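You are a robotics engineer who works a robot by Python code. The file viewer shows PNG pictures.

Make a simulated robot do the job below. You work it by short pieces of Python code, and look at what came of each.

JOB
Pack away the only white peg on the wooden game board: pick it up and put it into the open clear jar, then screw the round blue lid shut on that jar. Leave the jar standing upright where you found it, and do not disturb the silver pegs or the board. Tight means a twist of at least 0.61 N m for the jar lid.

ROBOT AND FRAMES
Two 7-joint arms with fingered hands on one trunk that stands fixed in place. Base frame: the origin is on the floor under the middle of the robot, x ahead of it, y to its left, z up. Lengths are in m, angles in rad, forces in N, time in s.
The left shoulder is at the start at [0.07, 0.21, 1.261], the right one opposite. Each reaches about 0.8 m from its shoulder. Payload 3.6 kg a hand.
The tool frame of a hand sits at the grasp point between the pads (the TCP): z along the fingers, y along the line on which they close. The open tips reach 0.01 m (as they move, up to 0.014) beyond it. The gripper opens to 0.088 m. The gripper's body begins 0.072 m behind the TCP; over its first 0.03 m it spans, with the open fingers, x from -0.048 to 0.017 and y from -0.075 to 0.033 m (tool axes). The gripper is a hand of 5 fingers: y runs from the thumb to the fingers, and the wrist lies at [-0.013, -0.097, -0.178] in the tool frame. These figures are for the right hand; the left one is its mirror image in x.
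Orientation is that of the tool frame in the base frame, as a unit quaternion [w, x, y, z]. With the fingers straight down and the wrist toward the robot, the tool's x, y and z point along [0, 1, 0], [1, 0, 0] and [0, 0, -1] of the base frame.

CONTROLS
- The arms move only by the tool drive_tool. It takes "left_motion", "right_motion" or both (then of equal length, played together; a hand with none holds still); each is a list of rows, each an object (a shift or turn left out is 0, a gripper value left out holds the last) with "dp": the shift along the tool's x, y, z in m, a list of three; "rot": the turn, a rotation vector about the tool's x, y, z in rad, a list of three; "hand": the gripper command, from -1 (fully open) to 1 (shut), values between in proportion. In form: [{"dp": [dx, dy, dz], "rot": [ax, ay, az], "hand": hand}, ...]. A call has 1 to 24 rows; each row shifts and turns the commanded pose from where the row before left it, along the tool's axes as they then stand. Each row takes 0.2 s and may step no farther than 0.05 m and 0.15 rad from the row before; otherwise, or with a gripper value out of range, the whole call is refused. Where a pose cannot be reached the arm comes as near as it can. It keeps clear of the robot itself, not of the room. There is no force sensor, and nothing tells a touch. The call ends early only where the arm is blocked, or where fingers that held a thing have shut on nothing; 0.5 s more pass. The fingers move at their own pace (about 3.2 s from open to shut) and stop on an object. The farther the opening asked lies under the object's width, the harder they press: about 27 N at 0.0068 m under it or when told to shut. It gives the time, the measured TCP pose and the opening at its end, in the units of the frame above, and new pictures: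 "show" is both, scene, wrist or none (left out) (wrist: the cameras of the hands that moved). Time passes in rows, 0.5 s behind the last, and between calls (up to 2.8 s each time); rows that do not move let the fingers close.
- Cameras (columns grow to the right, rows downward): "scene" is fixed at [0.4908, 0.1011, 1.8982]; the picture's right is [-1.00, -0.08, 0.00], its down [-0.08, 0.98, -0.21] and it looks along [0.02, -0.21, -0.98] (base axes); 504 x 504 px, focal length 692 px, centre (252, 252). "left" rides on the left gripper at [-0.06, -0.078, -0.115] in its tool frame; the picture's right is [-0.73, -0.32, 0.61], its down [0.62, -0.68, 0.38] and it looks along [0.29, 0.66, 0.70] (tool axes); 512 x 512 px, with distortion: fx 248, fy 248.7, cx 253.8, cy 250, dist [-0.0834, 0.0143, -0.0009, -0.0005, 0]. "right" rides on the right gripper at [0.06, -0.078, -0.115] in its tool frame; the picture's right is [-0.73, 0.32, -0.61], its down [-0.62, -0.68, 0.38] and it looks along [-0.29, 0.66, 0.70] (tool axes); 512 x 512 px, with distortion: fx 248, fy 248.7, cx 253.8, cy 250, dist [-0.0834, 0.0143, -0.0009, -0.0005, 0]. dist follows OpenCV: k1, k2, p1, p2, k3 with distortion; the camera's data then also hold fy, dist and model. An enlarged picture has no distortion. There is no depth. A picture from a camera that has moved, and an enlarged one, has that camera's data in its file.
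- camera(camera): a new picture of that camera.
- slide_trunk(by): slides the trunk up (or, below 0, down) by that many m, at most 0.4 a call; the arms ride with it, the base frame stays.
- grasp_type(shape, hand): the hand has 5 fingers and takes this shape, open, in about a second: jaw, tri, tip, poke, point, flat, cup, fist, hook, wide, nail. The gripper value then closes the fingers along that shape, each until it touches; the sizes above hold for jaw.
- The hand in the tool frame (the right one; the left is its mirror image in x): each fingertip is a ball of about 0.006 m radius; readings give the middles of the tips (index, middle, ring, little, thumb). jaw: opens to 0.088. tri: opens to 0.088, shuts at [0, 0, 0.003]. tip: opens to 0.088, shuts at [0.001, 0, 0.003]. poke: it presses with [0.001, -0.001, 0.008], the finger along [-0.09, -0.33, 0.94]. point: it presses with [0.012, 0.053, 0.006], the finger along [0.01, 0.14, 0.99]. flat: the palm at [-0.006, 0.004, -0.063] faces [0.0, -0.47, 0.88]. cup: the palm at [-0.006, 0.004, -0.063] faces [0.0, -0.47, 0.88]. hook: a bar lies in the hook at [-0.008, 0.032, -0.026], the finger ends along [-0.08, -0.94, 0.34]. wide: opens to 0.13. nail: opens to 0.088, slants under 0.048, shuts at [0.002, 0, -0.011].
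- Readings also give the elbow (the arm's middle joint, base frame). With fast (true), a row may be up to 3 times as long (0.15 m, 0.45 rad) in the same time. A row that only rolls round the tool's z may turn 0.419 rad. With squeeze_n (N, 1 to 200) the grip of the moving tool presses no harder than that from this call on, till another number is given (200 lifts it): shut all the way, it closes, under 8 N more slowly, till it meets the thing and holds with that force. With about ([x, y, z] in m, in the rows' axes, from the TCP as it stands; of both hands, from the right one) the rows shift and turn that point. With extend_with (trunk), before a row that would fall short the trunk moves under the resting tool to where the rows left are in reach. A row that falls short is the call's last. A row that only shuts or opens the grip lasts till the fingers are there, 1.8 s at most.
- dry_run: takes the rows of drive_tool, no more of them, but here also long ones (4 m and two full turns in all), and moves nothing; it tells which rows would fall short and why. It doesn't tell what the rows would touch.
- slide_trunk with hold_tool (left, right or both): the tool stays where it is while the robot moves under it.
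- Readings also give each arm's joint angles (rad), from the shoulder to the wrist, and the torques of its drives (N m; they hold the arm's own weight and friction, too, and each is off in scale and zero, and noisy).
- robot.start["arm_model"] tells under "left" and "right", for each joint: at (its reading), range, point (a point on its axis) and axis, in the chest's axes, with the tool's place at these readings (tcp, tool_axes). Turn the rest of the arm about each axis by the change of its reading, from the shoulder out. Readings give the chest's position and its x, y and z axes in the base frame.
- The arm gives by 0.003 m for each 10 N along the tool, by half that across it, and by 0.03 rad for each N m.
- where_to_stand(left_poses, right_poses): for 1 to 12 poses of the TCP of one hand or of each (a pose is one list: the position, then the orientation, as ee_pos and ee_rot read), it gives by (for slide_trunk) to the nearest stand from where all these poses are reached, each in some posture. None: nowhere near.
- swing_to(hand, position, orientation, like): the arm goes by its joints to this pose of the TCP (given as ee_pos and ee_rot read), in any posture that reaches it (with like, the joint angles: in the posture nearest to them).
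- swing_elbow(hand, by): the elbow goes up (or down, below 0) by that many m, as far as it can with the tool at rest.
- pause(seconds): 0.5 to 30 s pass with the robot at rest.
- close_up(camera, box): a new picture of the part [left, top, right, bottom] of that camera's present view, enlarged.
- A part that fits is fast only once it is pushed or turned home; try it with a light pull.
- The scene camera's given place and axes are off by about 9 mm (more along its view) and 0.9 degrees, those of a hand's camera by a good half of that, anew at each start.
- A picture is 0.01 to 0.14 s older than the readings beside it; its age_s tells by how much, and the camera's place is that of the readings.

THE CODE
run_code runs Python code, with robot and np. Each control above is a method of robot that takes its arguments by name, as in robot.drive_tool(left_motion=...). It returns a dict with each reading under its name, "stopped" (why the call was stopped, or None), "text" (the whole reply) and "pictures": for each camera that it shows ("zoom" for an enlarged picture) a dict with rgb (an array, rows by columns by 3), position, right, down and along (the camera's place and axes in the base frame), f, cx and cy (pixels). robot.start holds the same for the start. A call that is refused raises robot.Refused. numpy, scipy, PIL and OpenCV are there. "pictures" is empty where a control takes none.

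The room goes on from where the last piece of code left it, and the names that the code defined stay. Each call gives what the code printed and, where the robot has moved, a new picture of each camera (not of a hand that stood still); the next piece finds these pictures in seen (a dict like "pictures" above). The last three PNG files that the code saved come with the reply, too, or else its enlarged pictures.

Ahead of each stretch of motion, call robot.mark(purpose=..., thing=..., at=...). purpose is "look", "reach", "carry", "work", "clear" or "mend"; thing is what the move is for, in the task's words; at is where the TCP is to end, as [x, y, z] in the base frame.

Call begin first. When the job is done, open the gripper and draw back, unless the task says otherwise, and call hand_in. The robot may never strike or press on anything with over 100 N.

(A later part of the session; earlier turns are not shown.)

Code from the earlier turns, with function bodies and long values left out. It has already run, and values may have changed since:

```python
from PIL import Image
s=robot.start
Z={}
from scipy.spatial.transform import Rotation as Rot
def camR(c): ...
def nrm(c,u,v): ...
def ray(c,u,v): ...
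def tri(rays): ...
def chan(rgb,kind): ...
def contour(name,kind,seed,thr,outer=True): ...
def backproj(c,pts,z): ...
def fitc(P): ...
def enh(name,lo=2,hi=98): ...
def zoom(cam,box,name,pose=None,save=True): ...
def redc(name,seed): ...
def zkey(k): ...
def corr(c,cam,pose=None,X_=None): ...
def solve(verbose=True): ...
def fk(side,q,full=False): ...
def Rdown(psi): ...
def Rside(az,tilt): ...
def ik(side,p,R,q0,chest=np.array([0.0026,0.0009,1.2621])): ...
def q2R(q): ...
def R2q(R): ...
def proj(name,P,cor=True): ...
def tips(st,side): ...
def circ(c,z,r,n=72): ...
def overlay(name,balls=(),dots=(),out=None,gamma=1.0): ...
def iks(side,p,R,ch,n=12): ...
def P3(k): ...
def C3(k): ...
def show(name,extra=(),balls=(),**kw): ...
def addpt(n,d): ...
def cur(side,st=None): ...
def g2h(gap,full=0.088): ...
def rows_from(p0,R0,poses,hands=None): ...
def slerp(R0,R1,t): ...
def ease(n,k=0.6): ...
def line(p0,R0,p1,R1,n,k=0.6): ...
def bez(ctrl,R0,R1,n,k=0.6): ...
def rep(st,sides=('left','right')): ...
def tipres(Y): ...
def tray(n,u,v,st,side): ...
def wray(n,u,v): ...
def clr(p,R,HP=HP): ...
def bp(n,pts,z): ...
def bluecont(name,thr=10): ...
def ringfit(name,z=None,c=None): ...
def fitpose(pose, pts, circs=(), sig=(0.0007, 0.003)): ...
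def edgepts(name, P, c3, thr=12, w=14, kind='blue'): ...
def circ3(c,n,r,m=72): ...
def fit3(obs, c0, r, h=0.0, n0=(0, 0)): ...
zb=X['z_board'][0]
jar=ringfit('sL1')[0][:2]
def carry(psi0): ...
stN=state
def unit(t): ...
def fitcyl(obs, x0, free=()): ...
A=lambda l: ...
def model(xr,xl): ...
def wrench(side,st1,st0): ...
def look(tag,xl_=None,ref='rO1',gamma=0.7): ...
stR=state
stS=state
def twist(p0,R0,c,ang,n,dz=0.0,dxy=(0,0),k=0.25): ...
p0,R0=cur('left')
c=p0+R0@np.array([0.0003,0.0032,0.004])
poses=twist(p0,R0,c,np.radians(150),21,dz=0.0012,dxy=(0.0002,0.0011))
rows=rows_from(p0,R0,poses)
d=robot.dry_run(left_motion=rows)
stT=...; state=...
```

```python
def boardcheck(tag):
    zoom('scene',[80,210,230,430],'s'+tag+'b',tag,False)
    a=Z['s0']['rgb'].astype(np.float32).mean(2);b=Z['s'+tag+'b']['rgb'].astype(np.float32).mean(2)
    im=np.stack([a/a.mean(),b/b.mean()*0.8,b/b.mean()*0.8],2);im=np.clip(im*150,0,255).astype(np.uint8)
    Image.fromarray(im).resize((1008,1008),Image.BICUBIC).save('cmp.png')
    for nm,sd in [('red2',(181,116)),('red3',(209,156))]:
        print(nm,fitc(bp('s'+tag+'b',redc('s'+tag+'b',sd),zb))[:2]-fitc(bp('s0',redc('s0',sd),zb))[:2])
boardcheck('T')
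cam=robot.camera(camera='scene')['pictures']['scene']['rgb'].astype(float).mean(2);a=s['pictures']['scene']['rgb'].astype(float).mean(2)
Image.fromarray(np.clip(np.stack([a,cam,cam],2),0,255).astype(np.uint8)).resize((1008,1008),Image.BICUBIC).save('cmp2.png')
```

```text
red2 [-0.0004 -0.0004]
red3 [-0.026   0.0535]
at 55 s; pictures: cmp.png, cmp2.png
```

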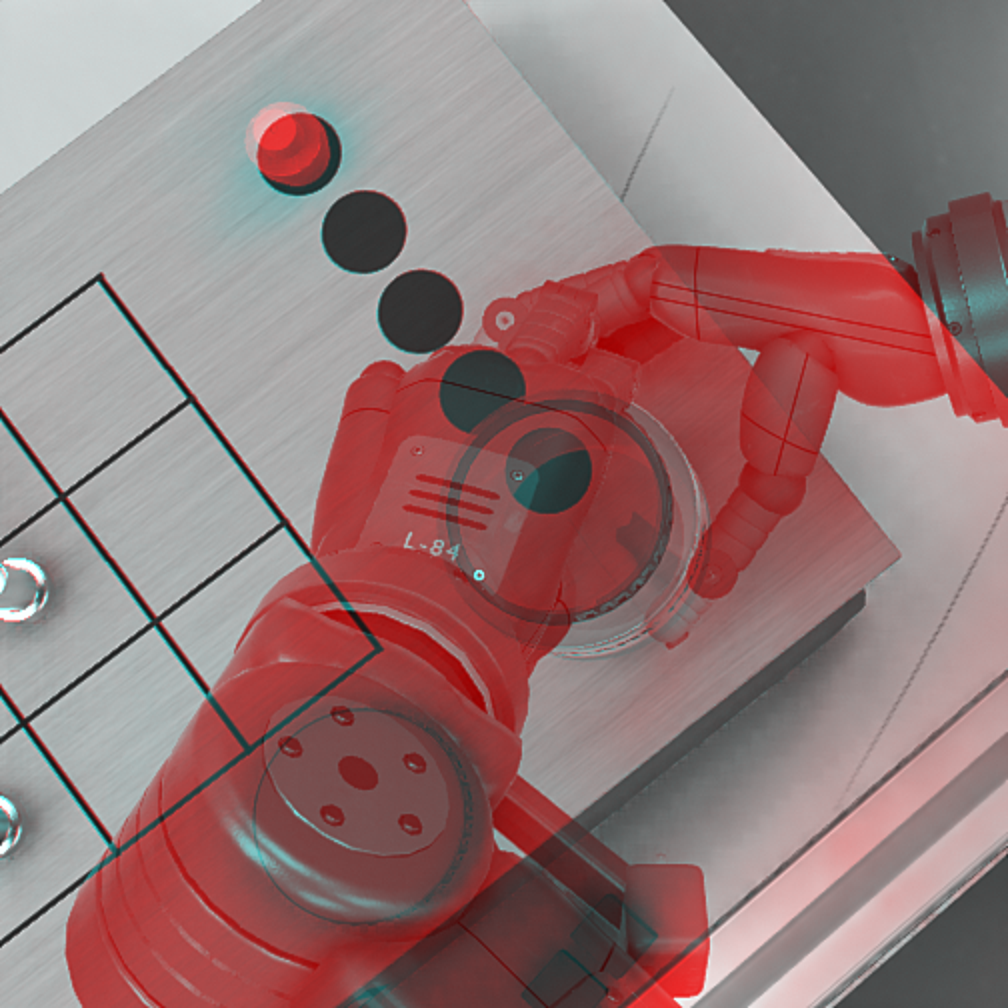

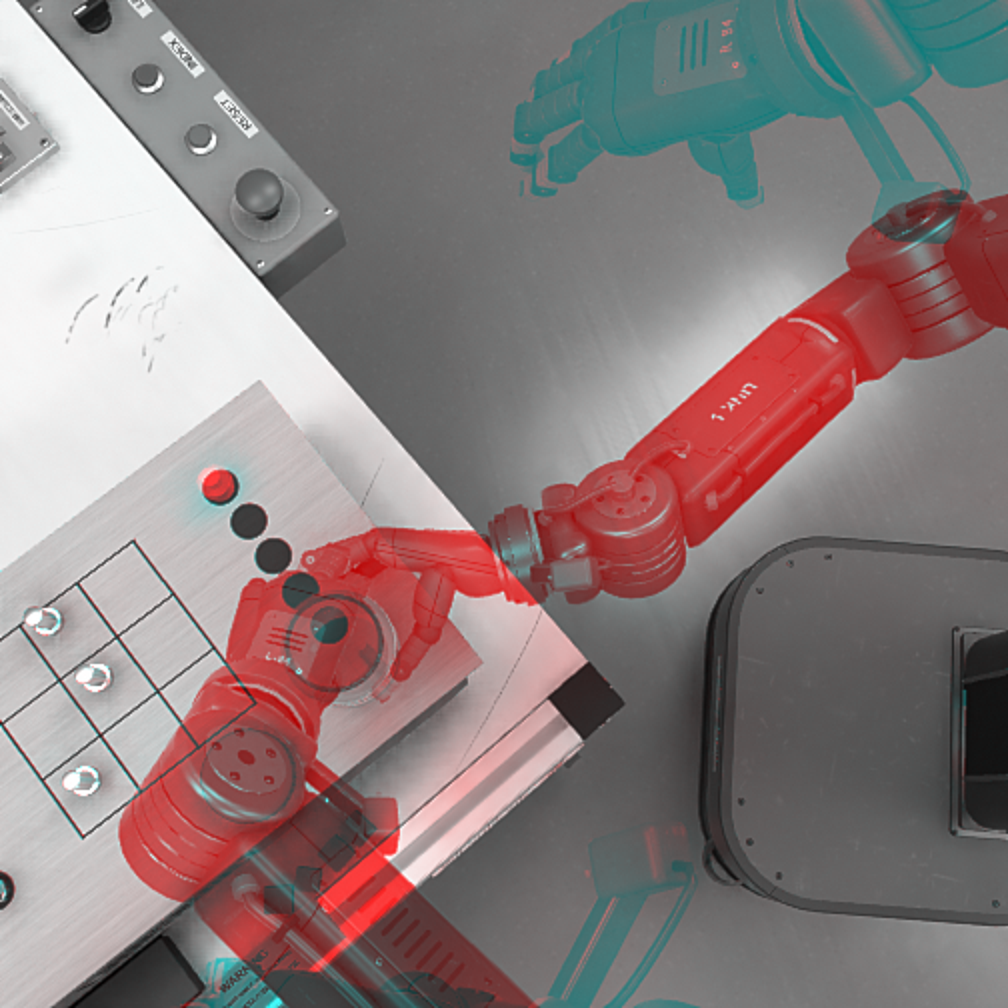

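```python
cA=np.array([0.0,0.003,0.0])
def yaw(R): return np.arctan2(R[1,1],R[0,1])
def rewind(psi1,z,gap=0.08):
    p0,R0=cur('left');c0=p0+R0@cA;y0=yaw(R0);tot=psi1-y0
    n=max(1,int(np.ceil((tot-0.24-0.46)/0.33)))
    steps=[0.12,0.23]+[(tot-0.70)/n]*n+[0.23,0.12]
    c1=np.r_[jar,z]
    rows=[{'hand':g2h(gap)}]+rows_from(c0,R0,[(c1,Rdown(y0+steps[0]))])+[{'rot':[0,0,-a]} for a in steps[1:]]
    return rows
jar=np.array([0.5935,0.0277])
rows=rewind(np.radians(50),1.0665)
d=robot.dry_run(left_motion=rows);print(d['text'])
if 'fall short' not in d['text']:
    robot.mark(purpose='reach',thing='blue lid',at=(np.r_[jar,1.0665]-Rdown(np.radians(50))@cA).tolist())
    state=robot.drive_tool(left_motion=rows,about=cA.tolist());rep(state)
    stU=state;look('U')
```

```text
every row is in reach
left fingertips at the last pose, as now bent (base frame): [[0.623, 0.055, 1.06], [0.612, 0.063, 1.062], [0.576, 0.042, 1.12], [0.567, 0.047, 1.124], [0.575, 0.006, 1.062]]
t 58.5 stopped None
left [0.5923 0.0257 1.0645] yaw 49.87 z [-0.0005  0.0044 -1.    ] gap 0.0772
  tips [[-0.0071, 0.0457, 0.0037], [0.0072, 0.0464, 0.0026], [0.021, -0.006, -0.0472], [0.0298, -0.0058, -0.0524], [-0.0001, -0.0466, 0.0021]]
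  q [1.941, -0.019, -2.204, 1.295, 1.546, -1.41, 2.115] tau [13.27, 1.36, 2.97, -2.13, -0.35, -0.16, 0.23] elbow [0.3616, 0.1802, 1.3566]
right [0.5958 0.0293 1.0222] yaw -34.91 z [ 0.5695  0.8096 -0.1424] gap 0.0608
  tips [[0.0057, 0.0364, 0.0041], [-0.0084, 0.0381, 0.0032], [-0.0228, 0.0374, 0.0012], [-0.0353, 0.0341, -0.01], [0.0008, -0.0393, 0.0013]]
  q [0.405, 0.255, -0.799, 1.712, -0.574, -0.62, 2.471] tau [10.77, -0.72, 3.41, 7.13, -0.42, 0.49, 0.04] elbow [0.2074, -0.2682, 0.9912]
at 58 s; pictures: scene, left, lU1.png, rU1.png
```

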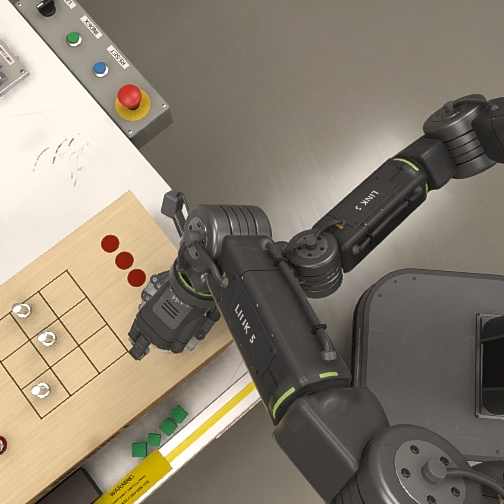

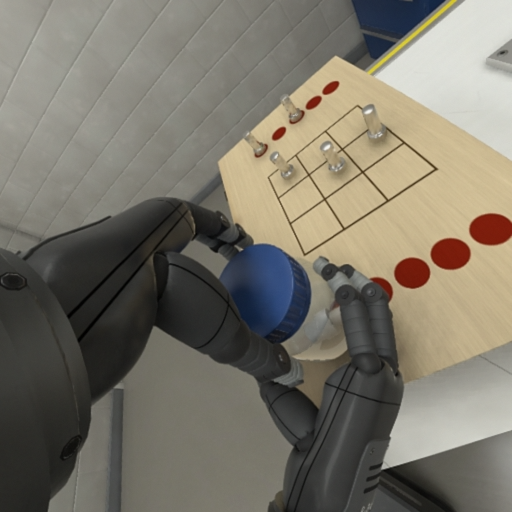

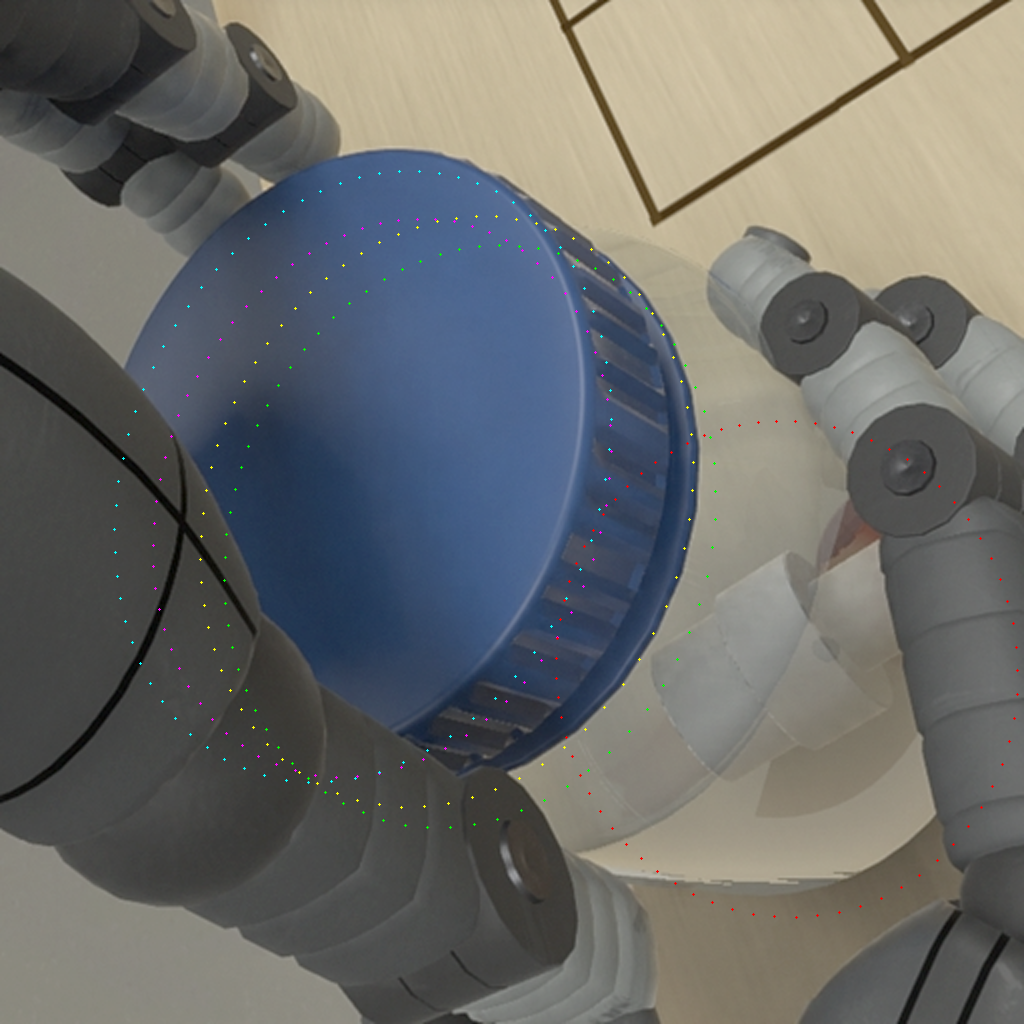

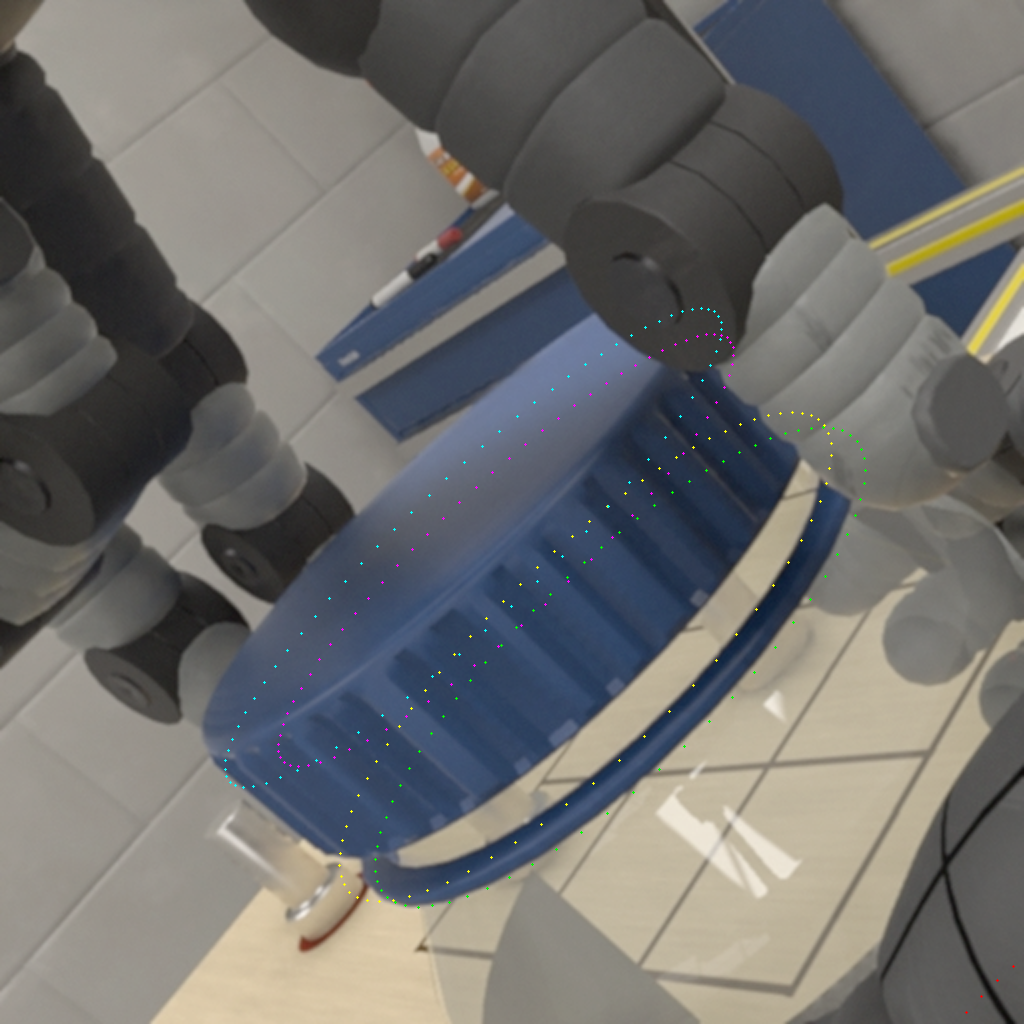

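```python
state=robot.drive_tool(left_motion=[{'dp':[0.0003,0,-0.003],'hand':g2h(0.072)},{'hand':1.0}],squeeze_n=200);rep(state)
stV=state;print(wrench('left',stV,stU))
def turn(deg,n,pitch=0.0045,k=0.25,dxy=(0,0)):
    global state
    p0,R0=cur('left');c=p0+R0@np.array([0.0,0.0032,0.004])
    poses=twist(p0,R0,c,np.radians(deg),n,dz=pitch*deg/360,k=k,dxy=dxy)
    robot.mark(purpose='work',thing='blue lid',at=poses[-1][0].tolist())
    state=robot.drive_tool(left_motion=rows_from(p0,R0,poses));print('aim',poses[-1][0],np.degrees(yaw(poses[-1][1])));rep(state)
turn(95,14)
stW=state;look('W')
zoom('scene',[110,265,220,375],'sW1','W',False);overlay('sW1',dots=[circ(jar,1.0516,0.0304)])
```

```text
t 60.2 stopped None
left [0.5923 0.0263 1.0671] yaw 49.87 z [-0.0005  0.0044 -1.    ] gap 0.0465
  tips [[-0.0084, 0.0342, 0.0029], [0.0072, 0.0343, 0.0032], [0.0214, -0.0059, -0.0509], [0.0305, -0.0072, -0.057], [0.0, -0.0322, 0.0026]]
  q [1.946, -0.016, -2.199, 1.295, 1.548, -1.414, 2.11] tau [13.97, 1.42, 2.61, -2.02, -0.23, -0.08, 0.24] elbow [0.3609, 0.1857, 1.3555]
right [0.5956 0.0294 1.0224] yaw -34.84 z [ 0.5687  0.8107 -0.1392] gap 0.0608
  tips [[0.0057, 0.0364, 0.0041], [-0.0084, 0.0381, 0.0032], [-0.0228, 0.0374, 0.0012], [-0.0353, 0.0341, -0.01], [0.0008, -0.0393, 0.0013]]
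  q [0.403, 0.257, -0.799, 1.712, -0.574, -0.618, 2.473] tau [10.3, -0.79, 3.99, 6.51, -0.43, 0.3, 0.03] elbow [0.2064, -0.2653, 0.9915]
[-1.4197  1.7021  0.5459 -0.4459 -0.1344 -0.2145]
aim [0.5921 0.031  1.0659] -45.13298544763891
t 63.6 stopped None
left [0.5911 0.0309 1.0667] yaw -45.18 z [ 0.0063  0.0004 -1.    ] gap 0.0456
  tips [[-0.0075, 0.0335, 0.0027], [0.0078, 0.034, 0.0028], [0.0212, -0.0045, -0.0554], [0.0312, -0.0051, -0.06], [0.0004, -0.0306, 0.0022]]
  q [1.834, 0.471, -2.007, 1.548, 1.611, -0.642, 0.326] tau [13.03, 0.57, 4.48, 0.09, 0.22, 0.27, 0.06] elbow [0.3471, 0.3237, 1.3267]
right [0.5952 0.0287 1.0237] yaw -35.11 z [ 0.5729  0.8074 -0.1411] gap 0.0616
  tips [[0.0045, 0.0357, 0.004], [-0.0086, 0.0359, 0.0024], [-0.0228, 0.0374, 0.0012], [-0.0353, 0.0341, -0.01], [0.0004, -0.0408, 0.0017]]
  q [0.401, 0.251, -0.799, 1.712, -0.583, -0.62, 2.473] tau [9.86, 0.2, 5.3, 5.12, -0.44, -0.21, 0.13] elbow [0.2081, -0.2652, 0.9924]
at 64 s; pictures: scene, left, lW1.png, rW1.png, sW1.png
```

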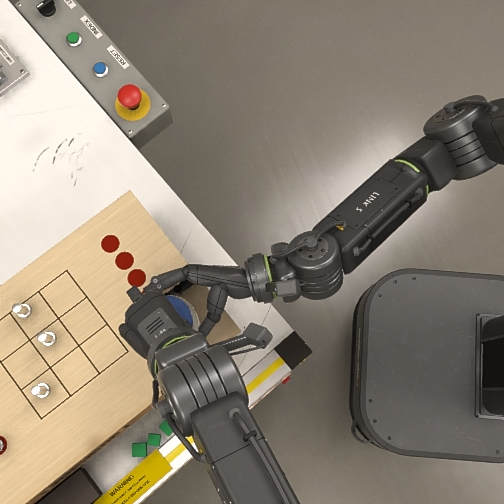

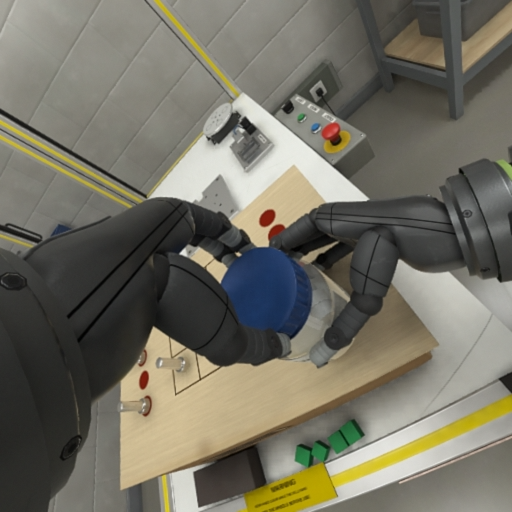

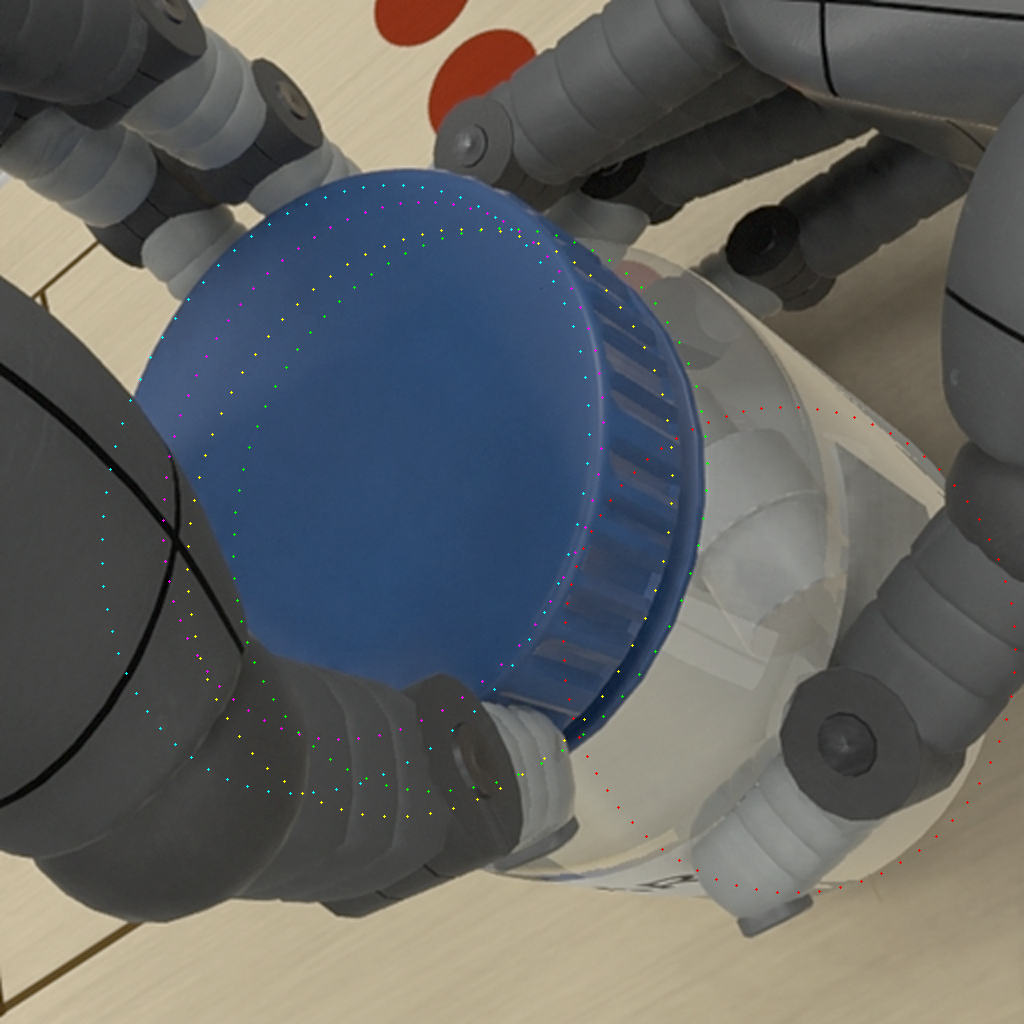

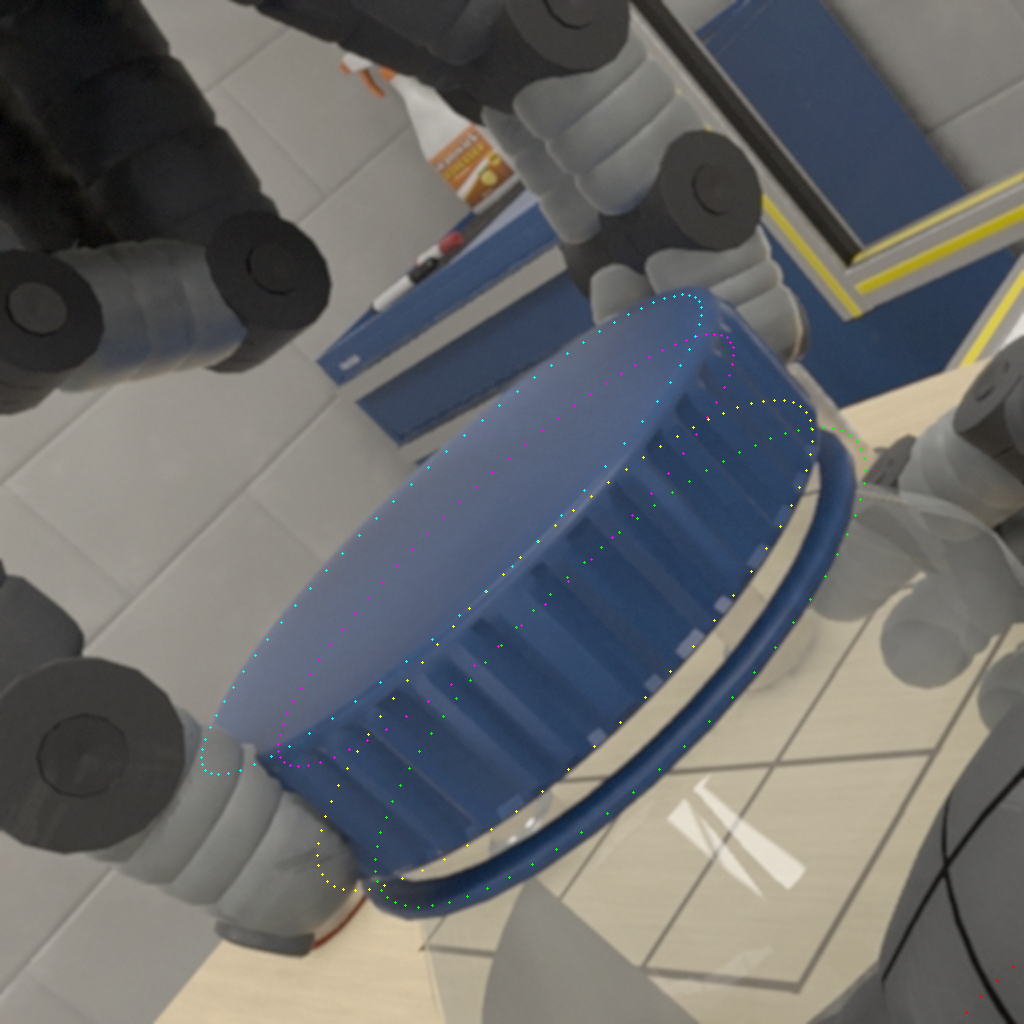

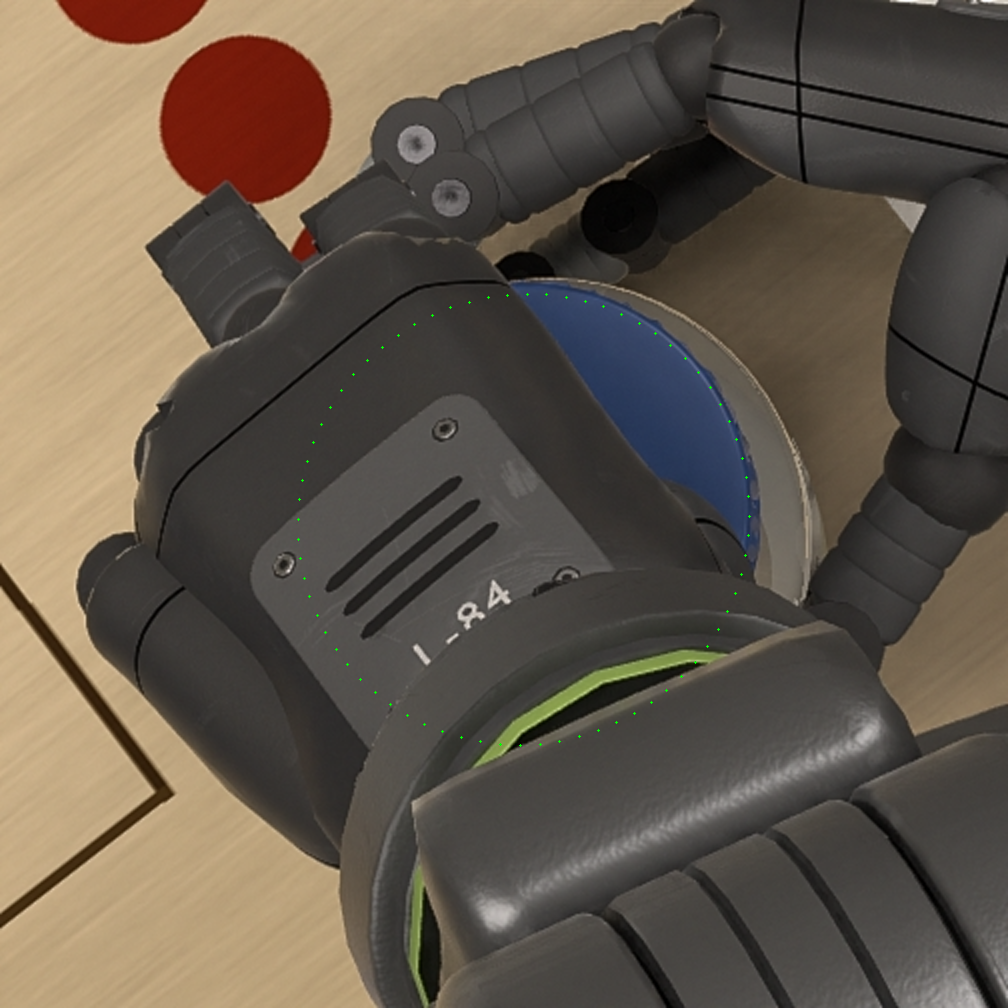

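```python
def turn(deg,n,pitch=0.0055,k=0.25,dxy=(0,0),dz=0):
    global state
    p0,R0=cur('left');c=p0+R0@np.array([0.0,0.0018,0.004])
    poses=twist(p0,R0,c,np.radians(deg),n,dz=dz+pitch*deg/360,k=k,dxy=dxy)
    robot.mark(purpose='work',thing='blue lid',at=poses[-1][0].tolist())
    state=robot.drive_tool(left_motion=rows_from(p0,R0,poses));print('aim',poses[-1][0],np.degrees(yaw(poses[-1][1])));rep(state)
turn(58,9,dxy=(0.001,-0.001),dz=0.0004)
stX=state;look('X')
zoom('scene',[110,265,220,375],'sX1','X',False);overlay('sX1',dots=[circ(jar,1.0516,0.0304)])
```

```text
aim [0.5938 0.0304 1.0654] -103.18417096186523
t 66.0 stopped None
left [0.5969 0.0288 1.0655] yaw -100.67 z [ 0.0034 -0.0063 -1.    ] gap 0.0448
  tips [[-0.0048, 0.035, 0.0036], [0.0105, 0.0315, 0.0026], [0.0212, -0.0045, -0.0554], [0.0312, -0.0051, -0.06], [-0.0131, -0.0309, 0.0015]]
  q [1.552, 0.297, -1.592, 0.934, 2.176, -1.272, -1.227] tau [14.25, 0.15, 2.78, 3.01, 0.42, -1.63, -0.79] elbow [0.3725, 0.2714, 1.2538]
right [0.5955 0.0278 1.0229] yaw -37.54 z [ 0.607   0.7825 -0.1386] gap 0.0612
  tips [[0.0045, 0.0358, 0.0034], [-0.0086, 0.0359, 0.0024], [-0.0234, 0.0361, -0.0003], [-0.0353, 0.0341, -0.01], [0.0006, -0.0405, 0.0022]]
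  q [0.382, 0.223, -0.785, 1.716, -0.632, -0.658, 2.48] tau [10.72, -0.82, 5.2, 6.18, -0.22, 0.71, 0.23] elbow [0.2016, -0.2576, 0.985]
at 66 s; pictures: scene, left, lX1.png, rX1.png, sX1.png
```

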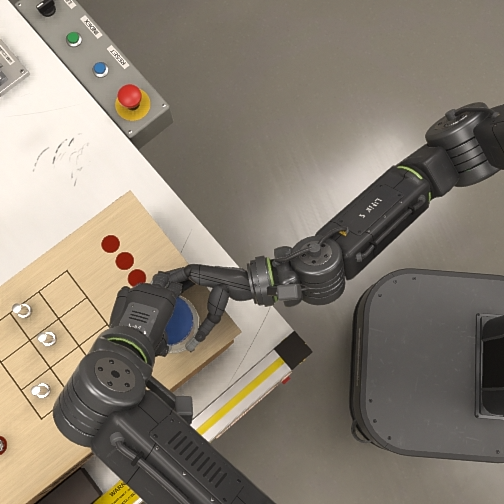

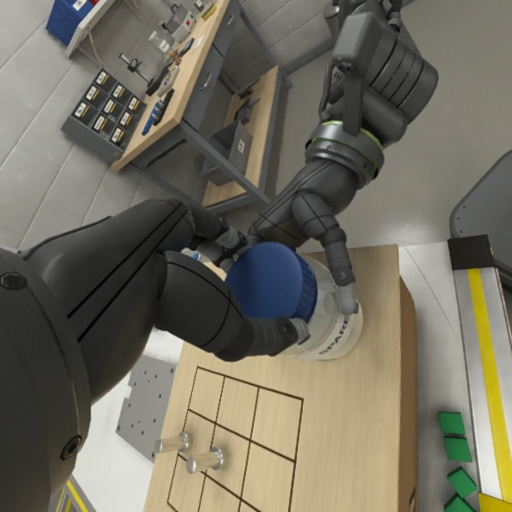

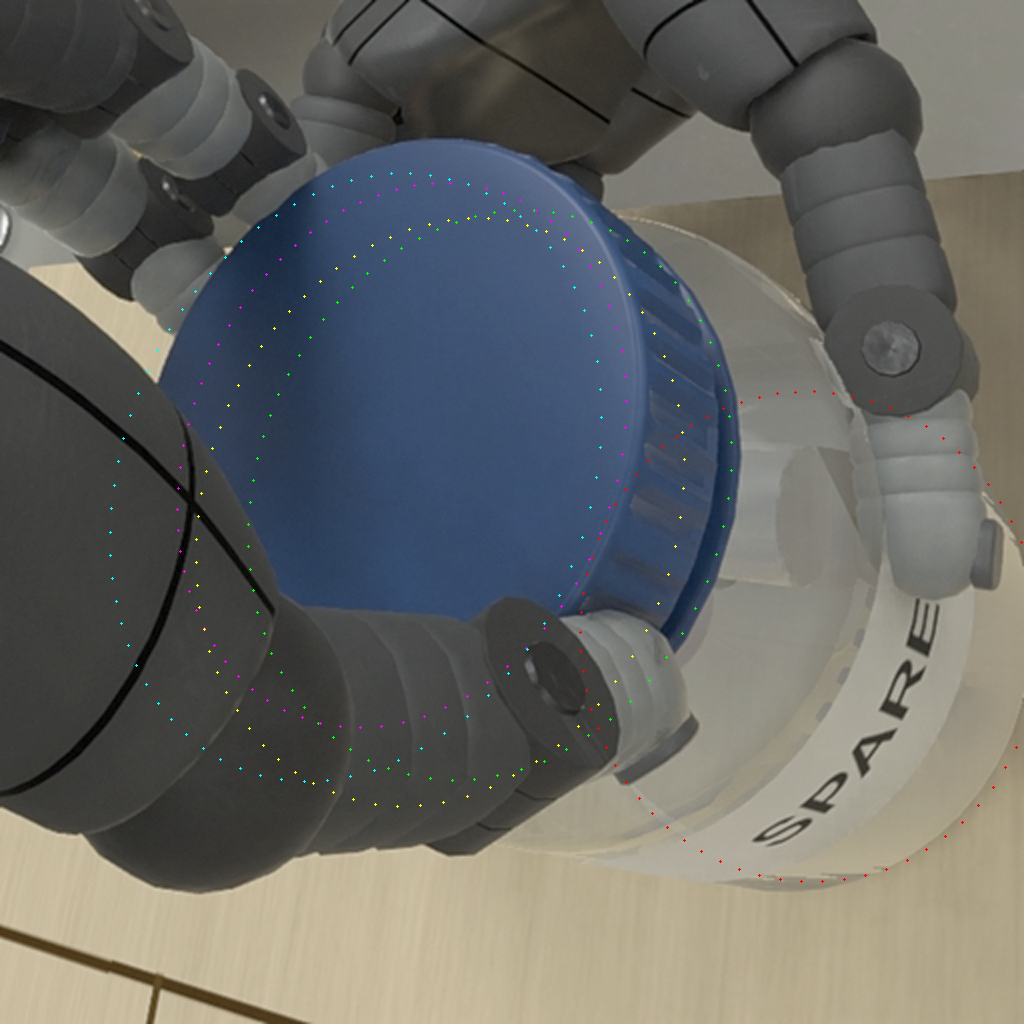

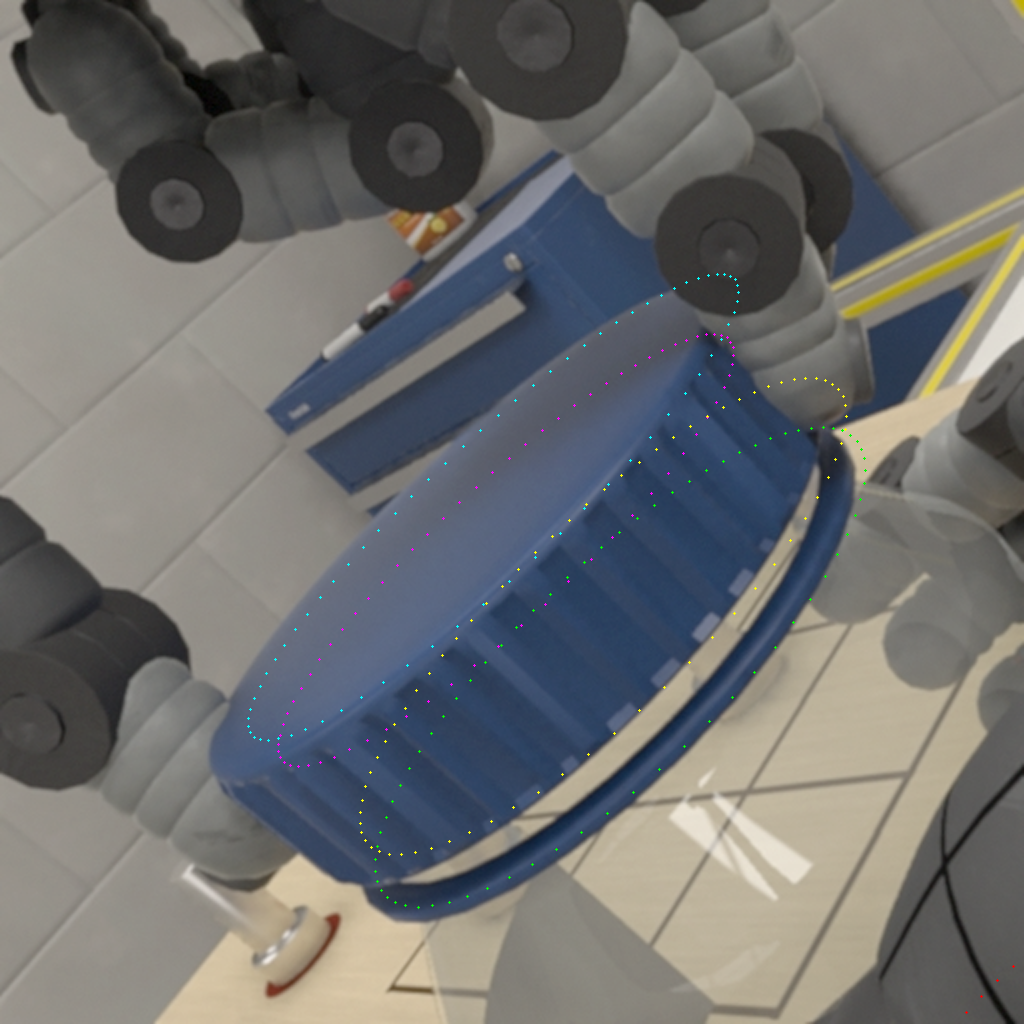

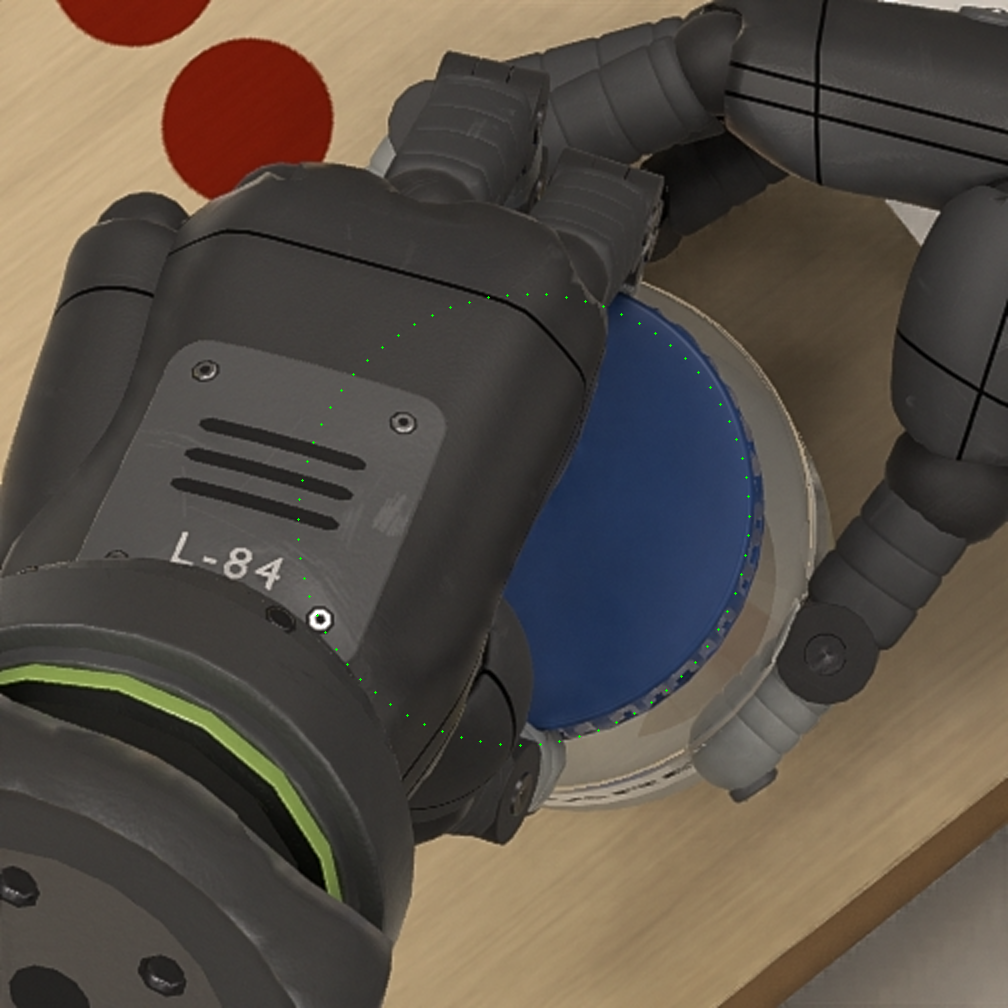

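```python
print('left wrench vs same pose unloaded',wrench('left',stX,stT))
print('right wrench',wrench('right',stX,stV))
print('right yaw give -> Nm',(yaw(cur('right',stV)[1])-yaw(cur('right',stX)[1]))/0.03)
robot.mark(purpose='work',thing='blue lid',at=[0.595,0.03,1.069])
state=robot.drive_tool(left_motion=[{'rot':[0,0,-0.05]},{'rot':[0,0,-0.05],'dp':[0,0,-0.002]},{'dp':[0,0,-0.002]}]);rep(state)
stY=state;print(wrench('left',stY,stT),wrench('right',stY,stV));look('Y')
```

```text
left wrench vs same pose unloaded [-11.9856   6.0409   5.9314  -0.2836  -1.5161  -0.421 ]
right wrench [ 4.279  -1.5381 -0.4256  0.3142 -0.1239  1.0012]
right yaw give -> Nm 1.5704520951712895
t 67.1 stopped None
left [0.5975 0.0305 1.0676] yaw -95.5 z [ 0.0058 -0.0043 -1.    ] gap 0.045
  tips [[-0.008, 0.0343, 0.0043], [0.0089, 0.0316, 0.0028], [0.0212, -0.0045, -0.0554], [0.0312, -0.0051, -0.06], [-0.0112, -0.0313, 0.0024]]
  q [1.559, 0.342, -1.599, 1.018, 2.149, -1.197, -1.114] tau [16.55, -0.64, 5.06, 2.31, 1.06, -1.21, -0.55] elbow [0.3705, 0.2863, 1.253]
right [0.595  0.029  1.0248] yaw -37.11 z [ 0.6012  0.7875 -0.1355] gap 0.0615
  tips [[0.006, 0.0359, 0.003], [-0.0086, 0.0359, 0.0024], [-0.0218, 0.0359, -0.0003], [-0.0351, 0.0355, -0.0096], [0.0006, -0.0405, 0.0022]]
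  q [0.386, 0.227, -0.785, 1.716, -0.625, -0.649, 2.48] tau [9.73, 1.69, 4.21, 4.05, -0.03, 0.24, 0.01] elbow [0.2025, -0.2606, 0.9868]
[-3.225   2.8125 10.8141  0.1057  0.137  -1.1137] [ 5.3963 -2.8746 -4.9041  0.2649 -0.2659  1.2986]
at 67 s; pictures: scene, left, lY1.png, rY1.png
```

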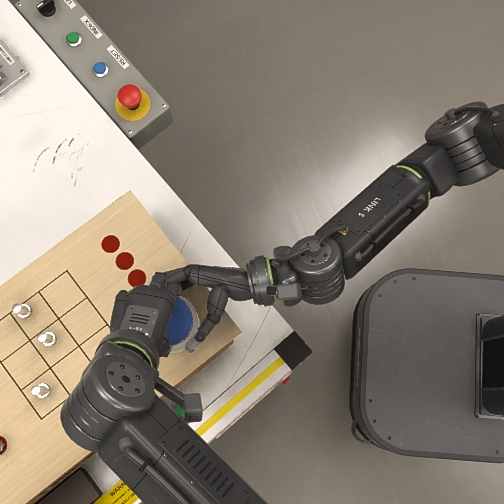

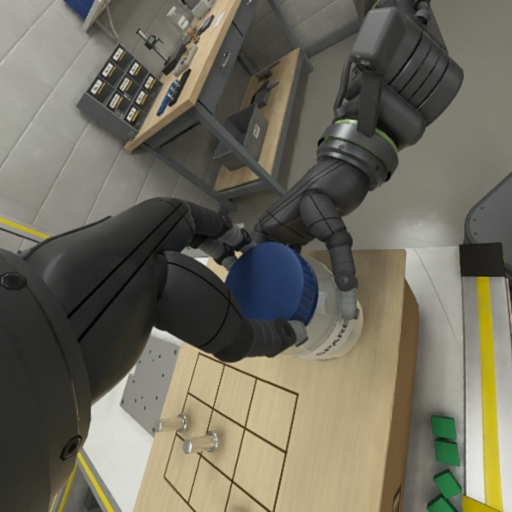

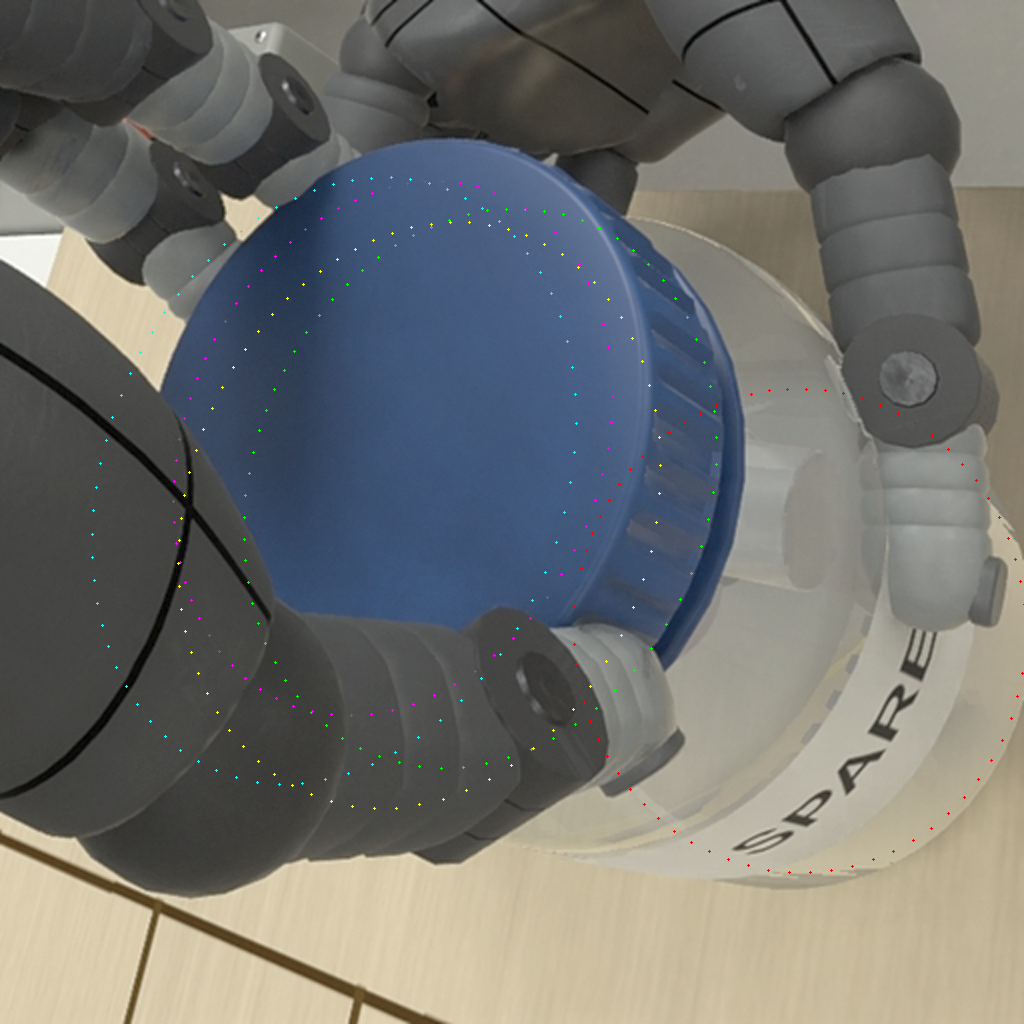

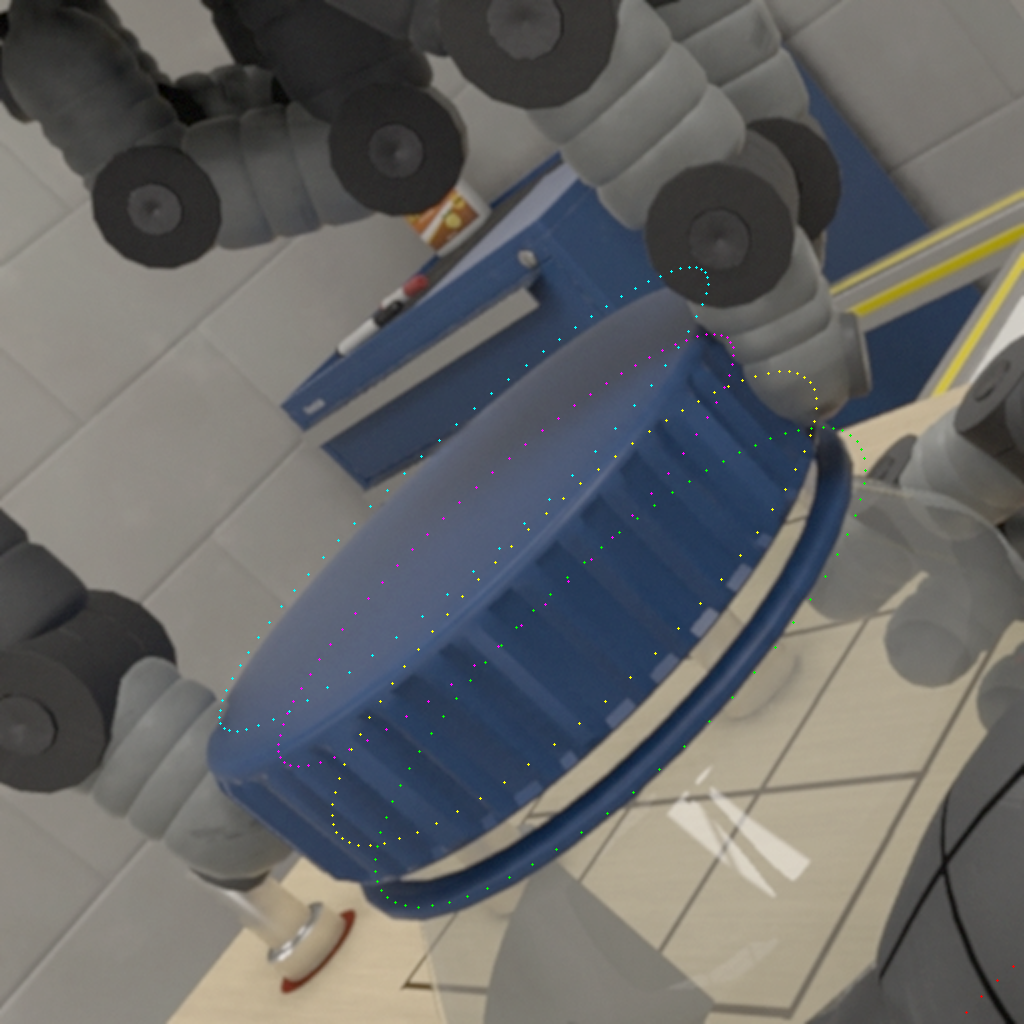

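```python
p0,R0=cur('left')
pEnd=np.array([0.56,0.17,1.17])
robot.mark(purpose='clear',thing='blue lid',at=pEnd.tolist())
Ra=R0@Rot.from_rotvec([0,0,-0.08]).as_matrix();pa=p0+[0,0,-0.004]
rows=rows_from(p0,R0,[(pa,Ra)])+[{'hand':-1.0}]
poses=bez([pa,pa+[0,0,0.06],pa+[0,0.0,0.10],pEnd],Ra,Rdown(np.radians(-45)),11,0.9)
rows+=rows_from(pa,Ra,poses)
d=robot.dry_run(left_motion=rows);print(d['text'])
if 'fall short' not in d['text']:
    state=robot.drive_tool(left_motion=rows);rep(state)
    zoom('right',[140,190,350,400],'rZ1','Z',False);overlay('rZ1',gamma=0.8)
    zoom('scene',[110,265,220,375],'sZ1','Z',False);overlay('sZ1',dots=[circ(jar,1.069,0.0301)])
```

```text
every row is in reach
left fingertips at the last pose, as now bent (base frame): [[0.58, 0.14, 1.167], [0.59, 0.153, 1.168], [0.574, 0.188, 1.226], [0.581, 0.196, 1.231], [0.532, 0.186, 1.169]]
t 71.2 stopped None
left [0.5604 0.1708 1.1714] yaw -47.04 z [-0.0074 -0.0029 -1.    ] gap 0.0879
  tips [[-0.0068, 0.0485, 0.0019], [0.0074, 0.0505, 0.0037], [0.0211, -0.0052, -0.0478], [0.0295, -0.0077, -0.0524], [-0.0008, -0.0504, 0.0007]]
  q [1.983, 0.885, -1.854, 1.677, 1.878, -0.944, -0.077] tau [11.03, -1.23, 5.09, -0.92, 0.14, 0.7, 0.16] elbow [0.2723, 0.4298, 1.3401]
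right [0.5958 0.029  1.0232] yaw -34.96 z [ 0.5703  0.8101 -0.136 ] gap 0.0622
  tips [[0.0052, 0.0354, 0.0042], [-0.0089, 0.0356, 0.0034], [-0.0228, 0.0366, 0.0006], [-0.0351, 0.0355, -0.0096], [0.0006, -0.0401, 0.0027]]
  q [0.401, 0.25, -0.796, 1.709, -0.579, -0.618, 2.477] tau [9.81, -0.74, 3.61, 5.87, -0.38, 0.18, -0.13] elbow [0.2052, -0.2676, 0.9894]
at 71 s; pictures: scene, left, rZ1.png, sZ1.png
```

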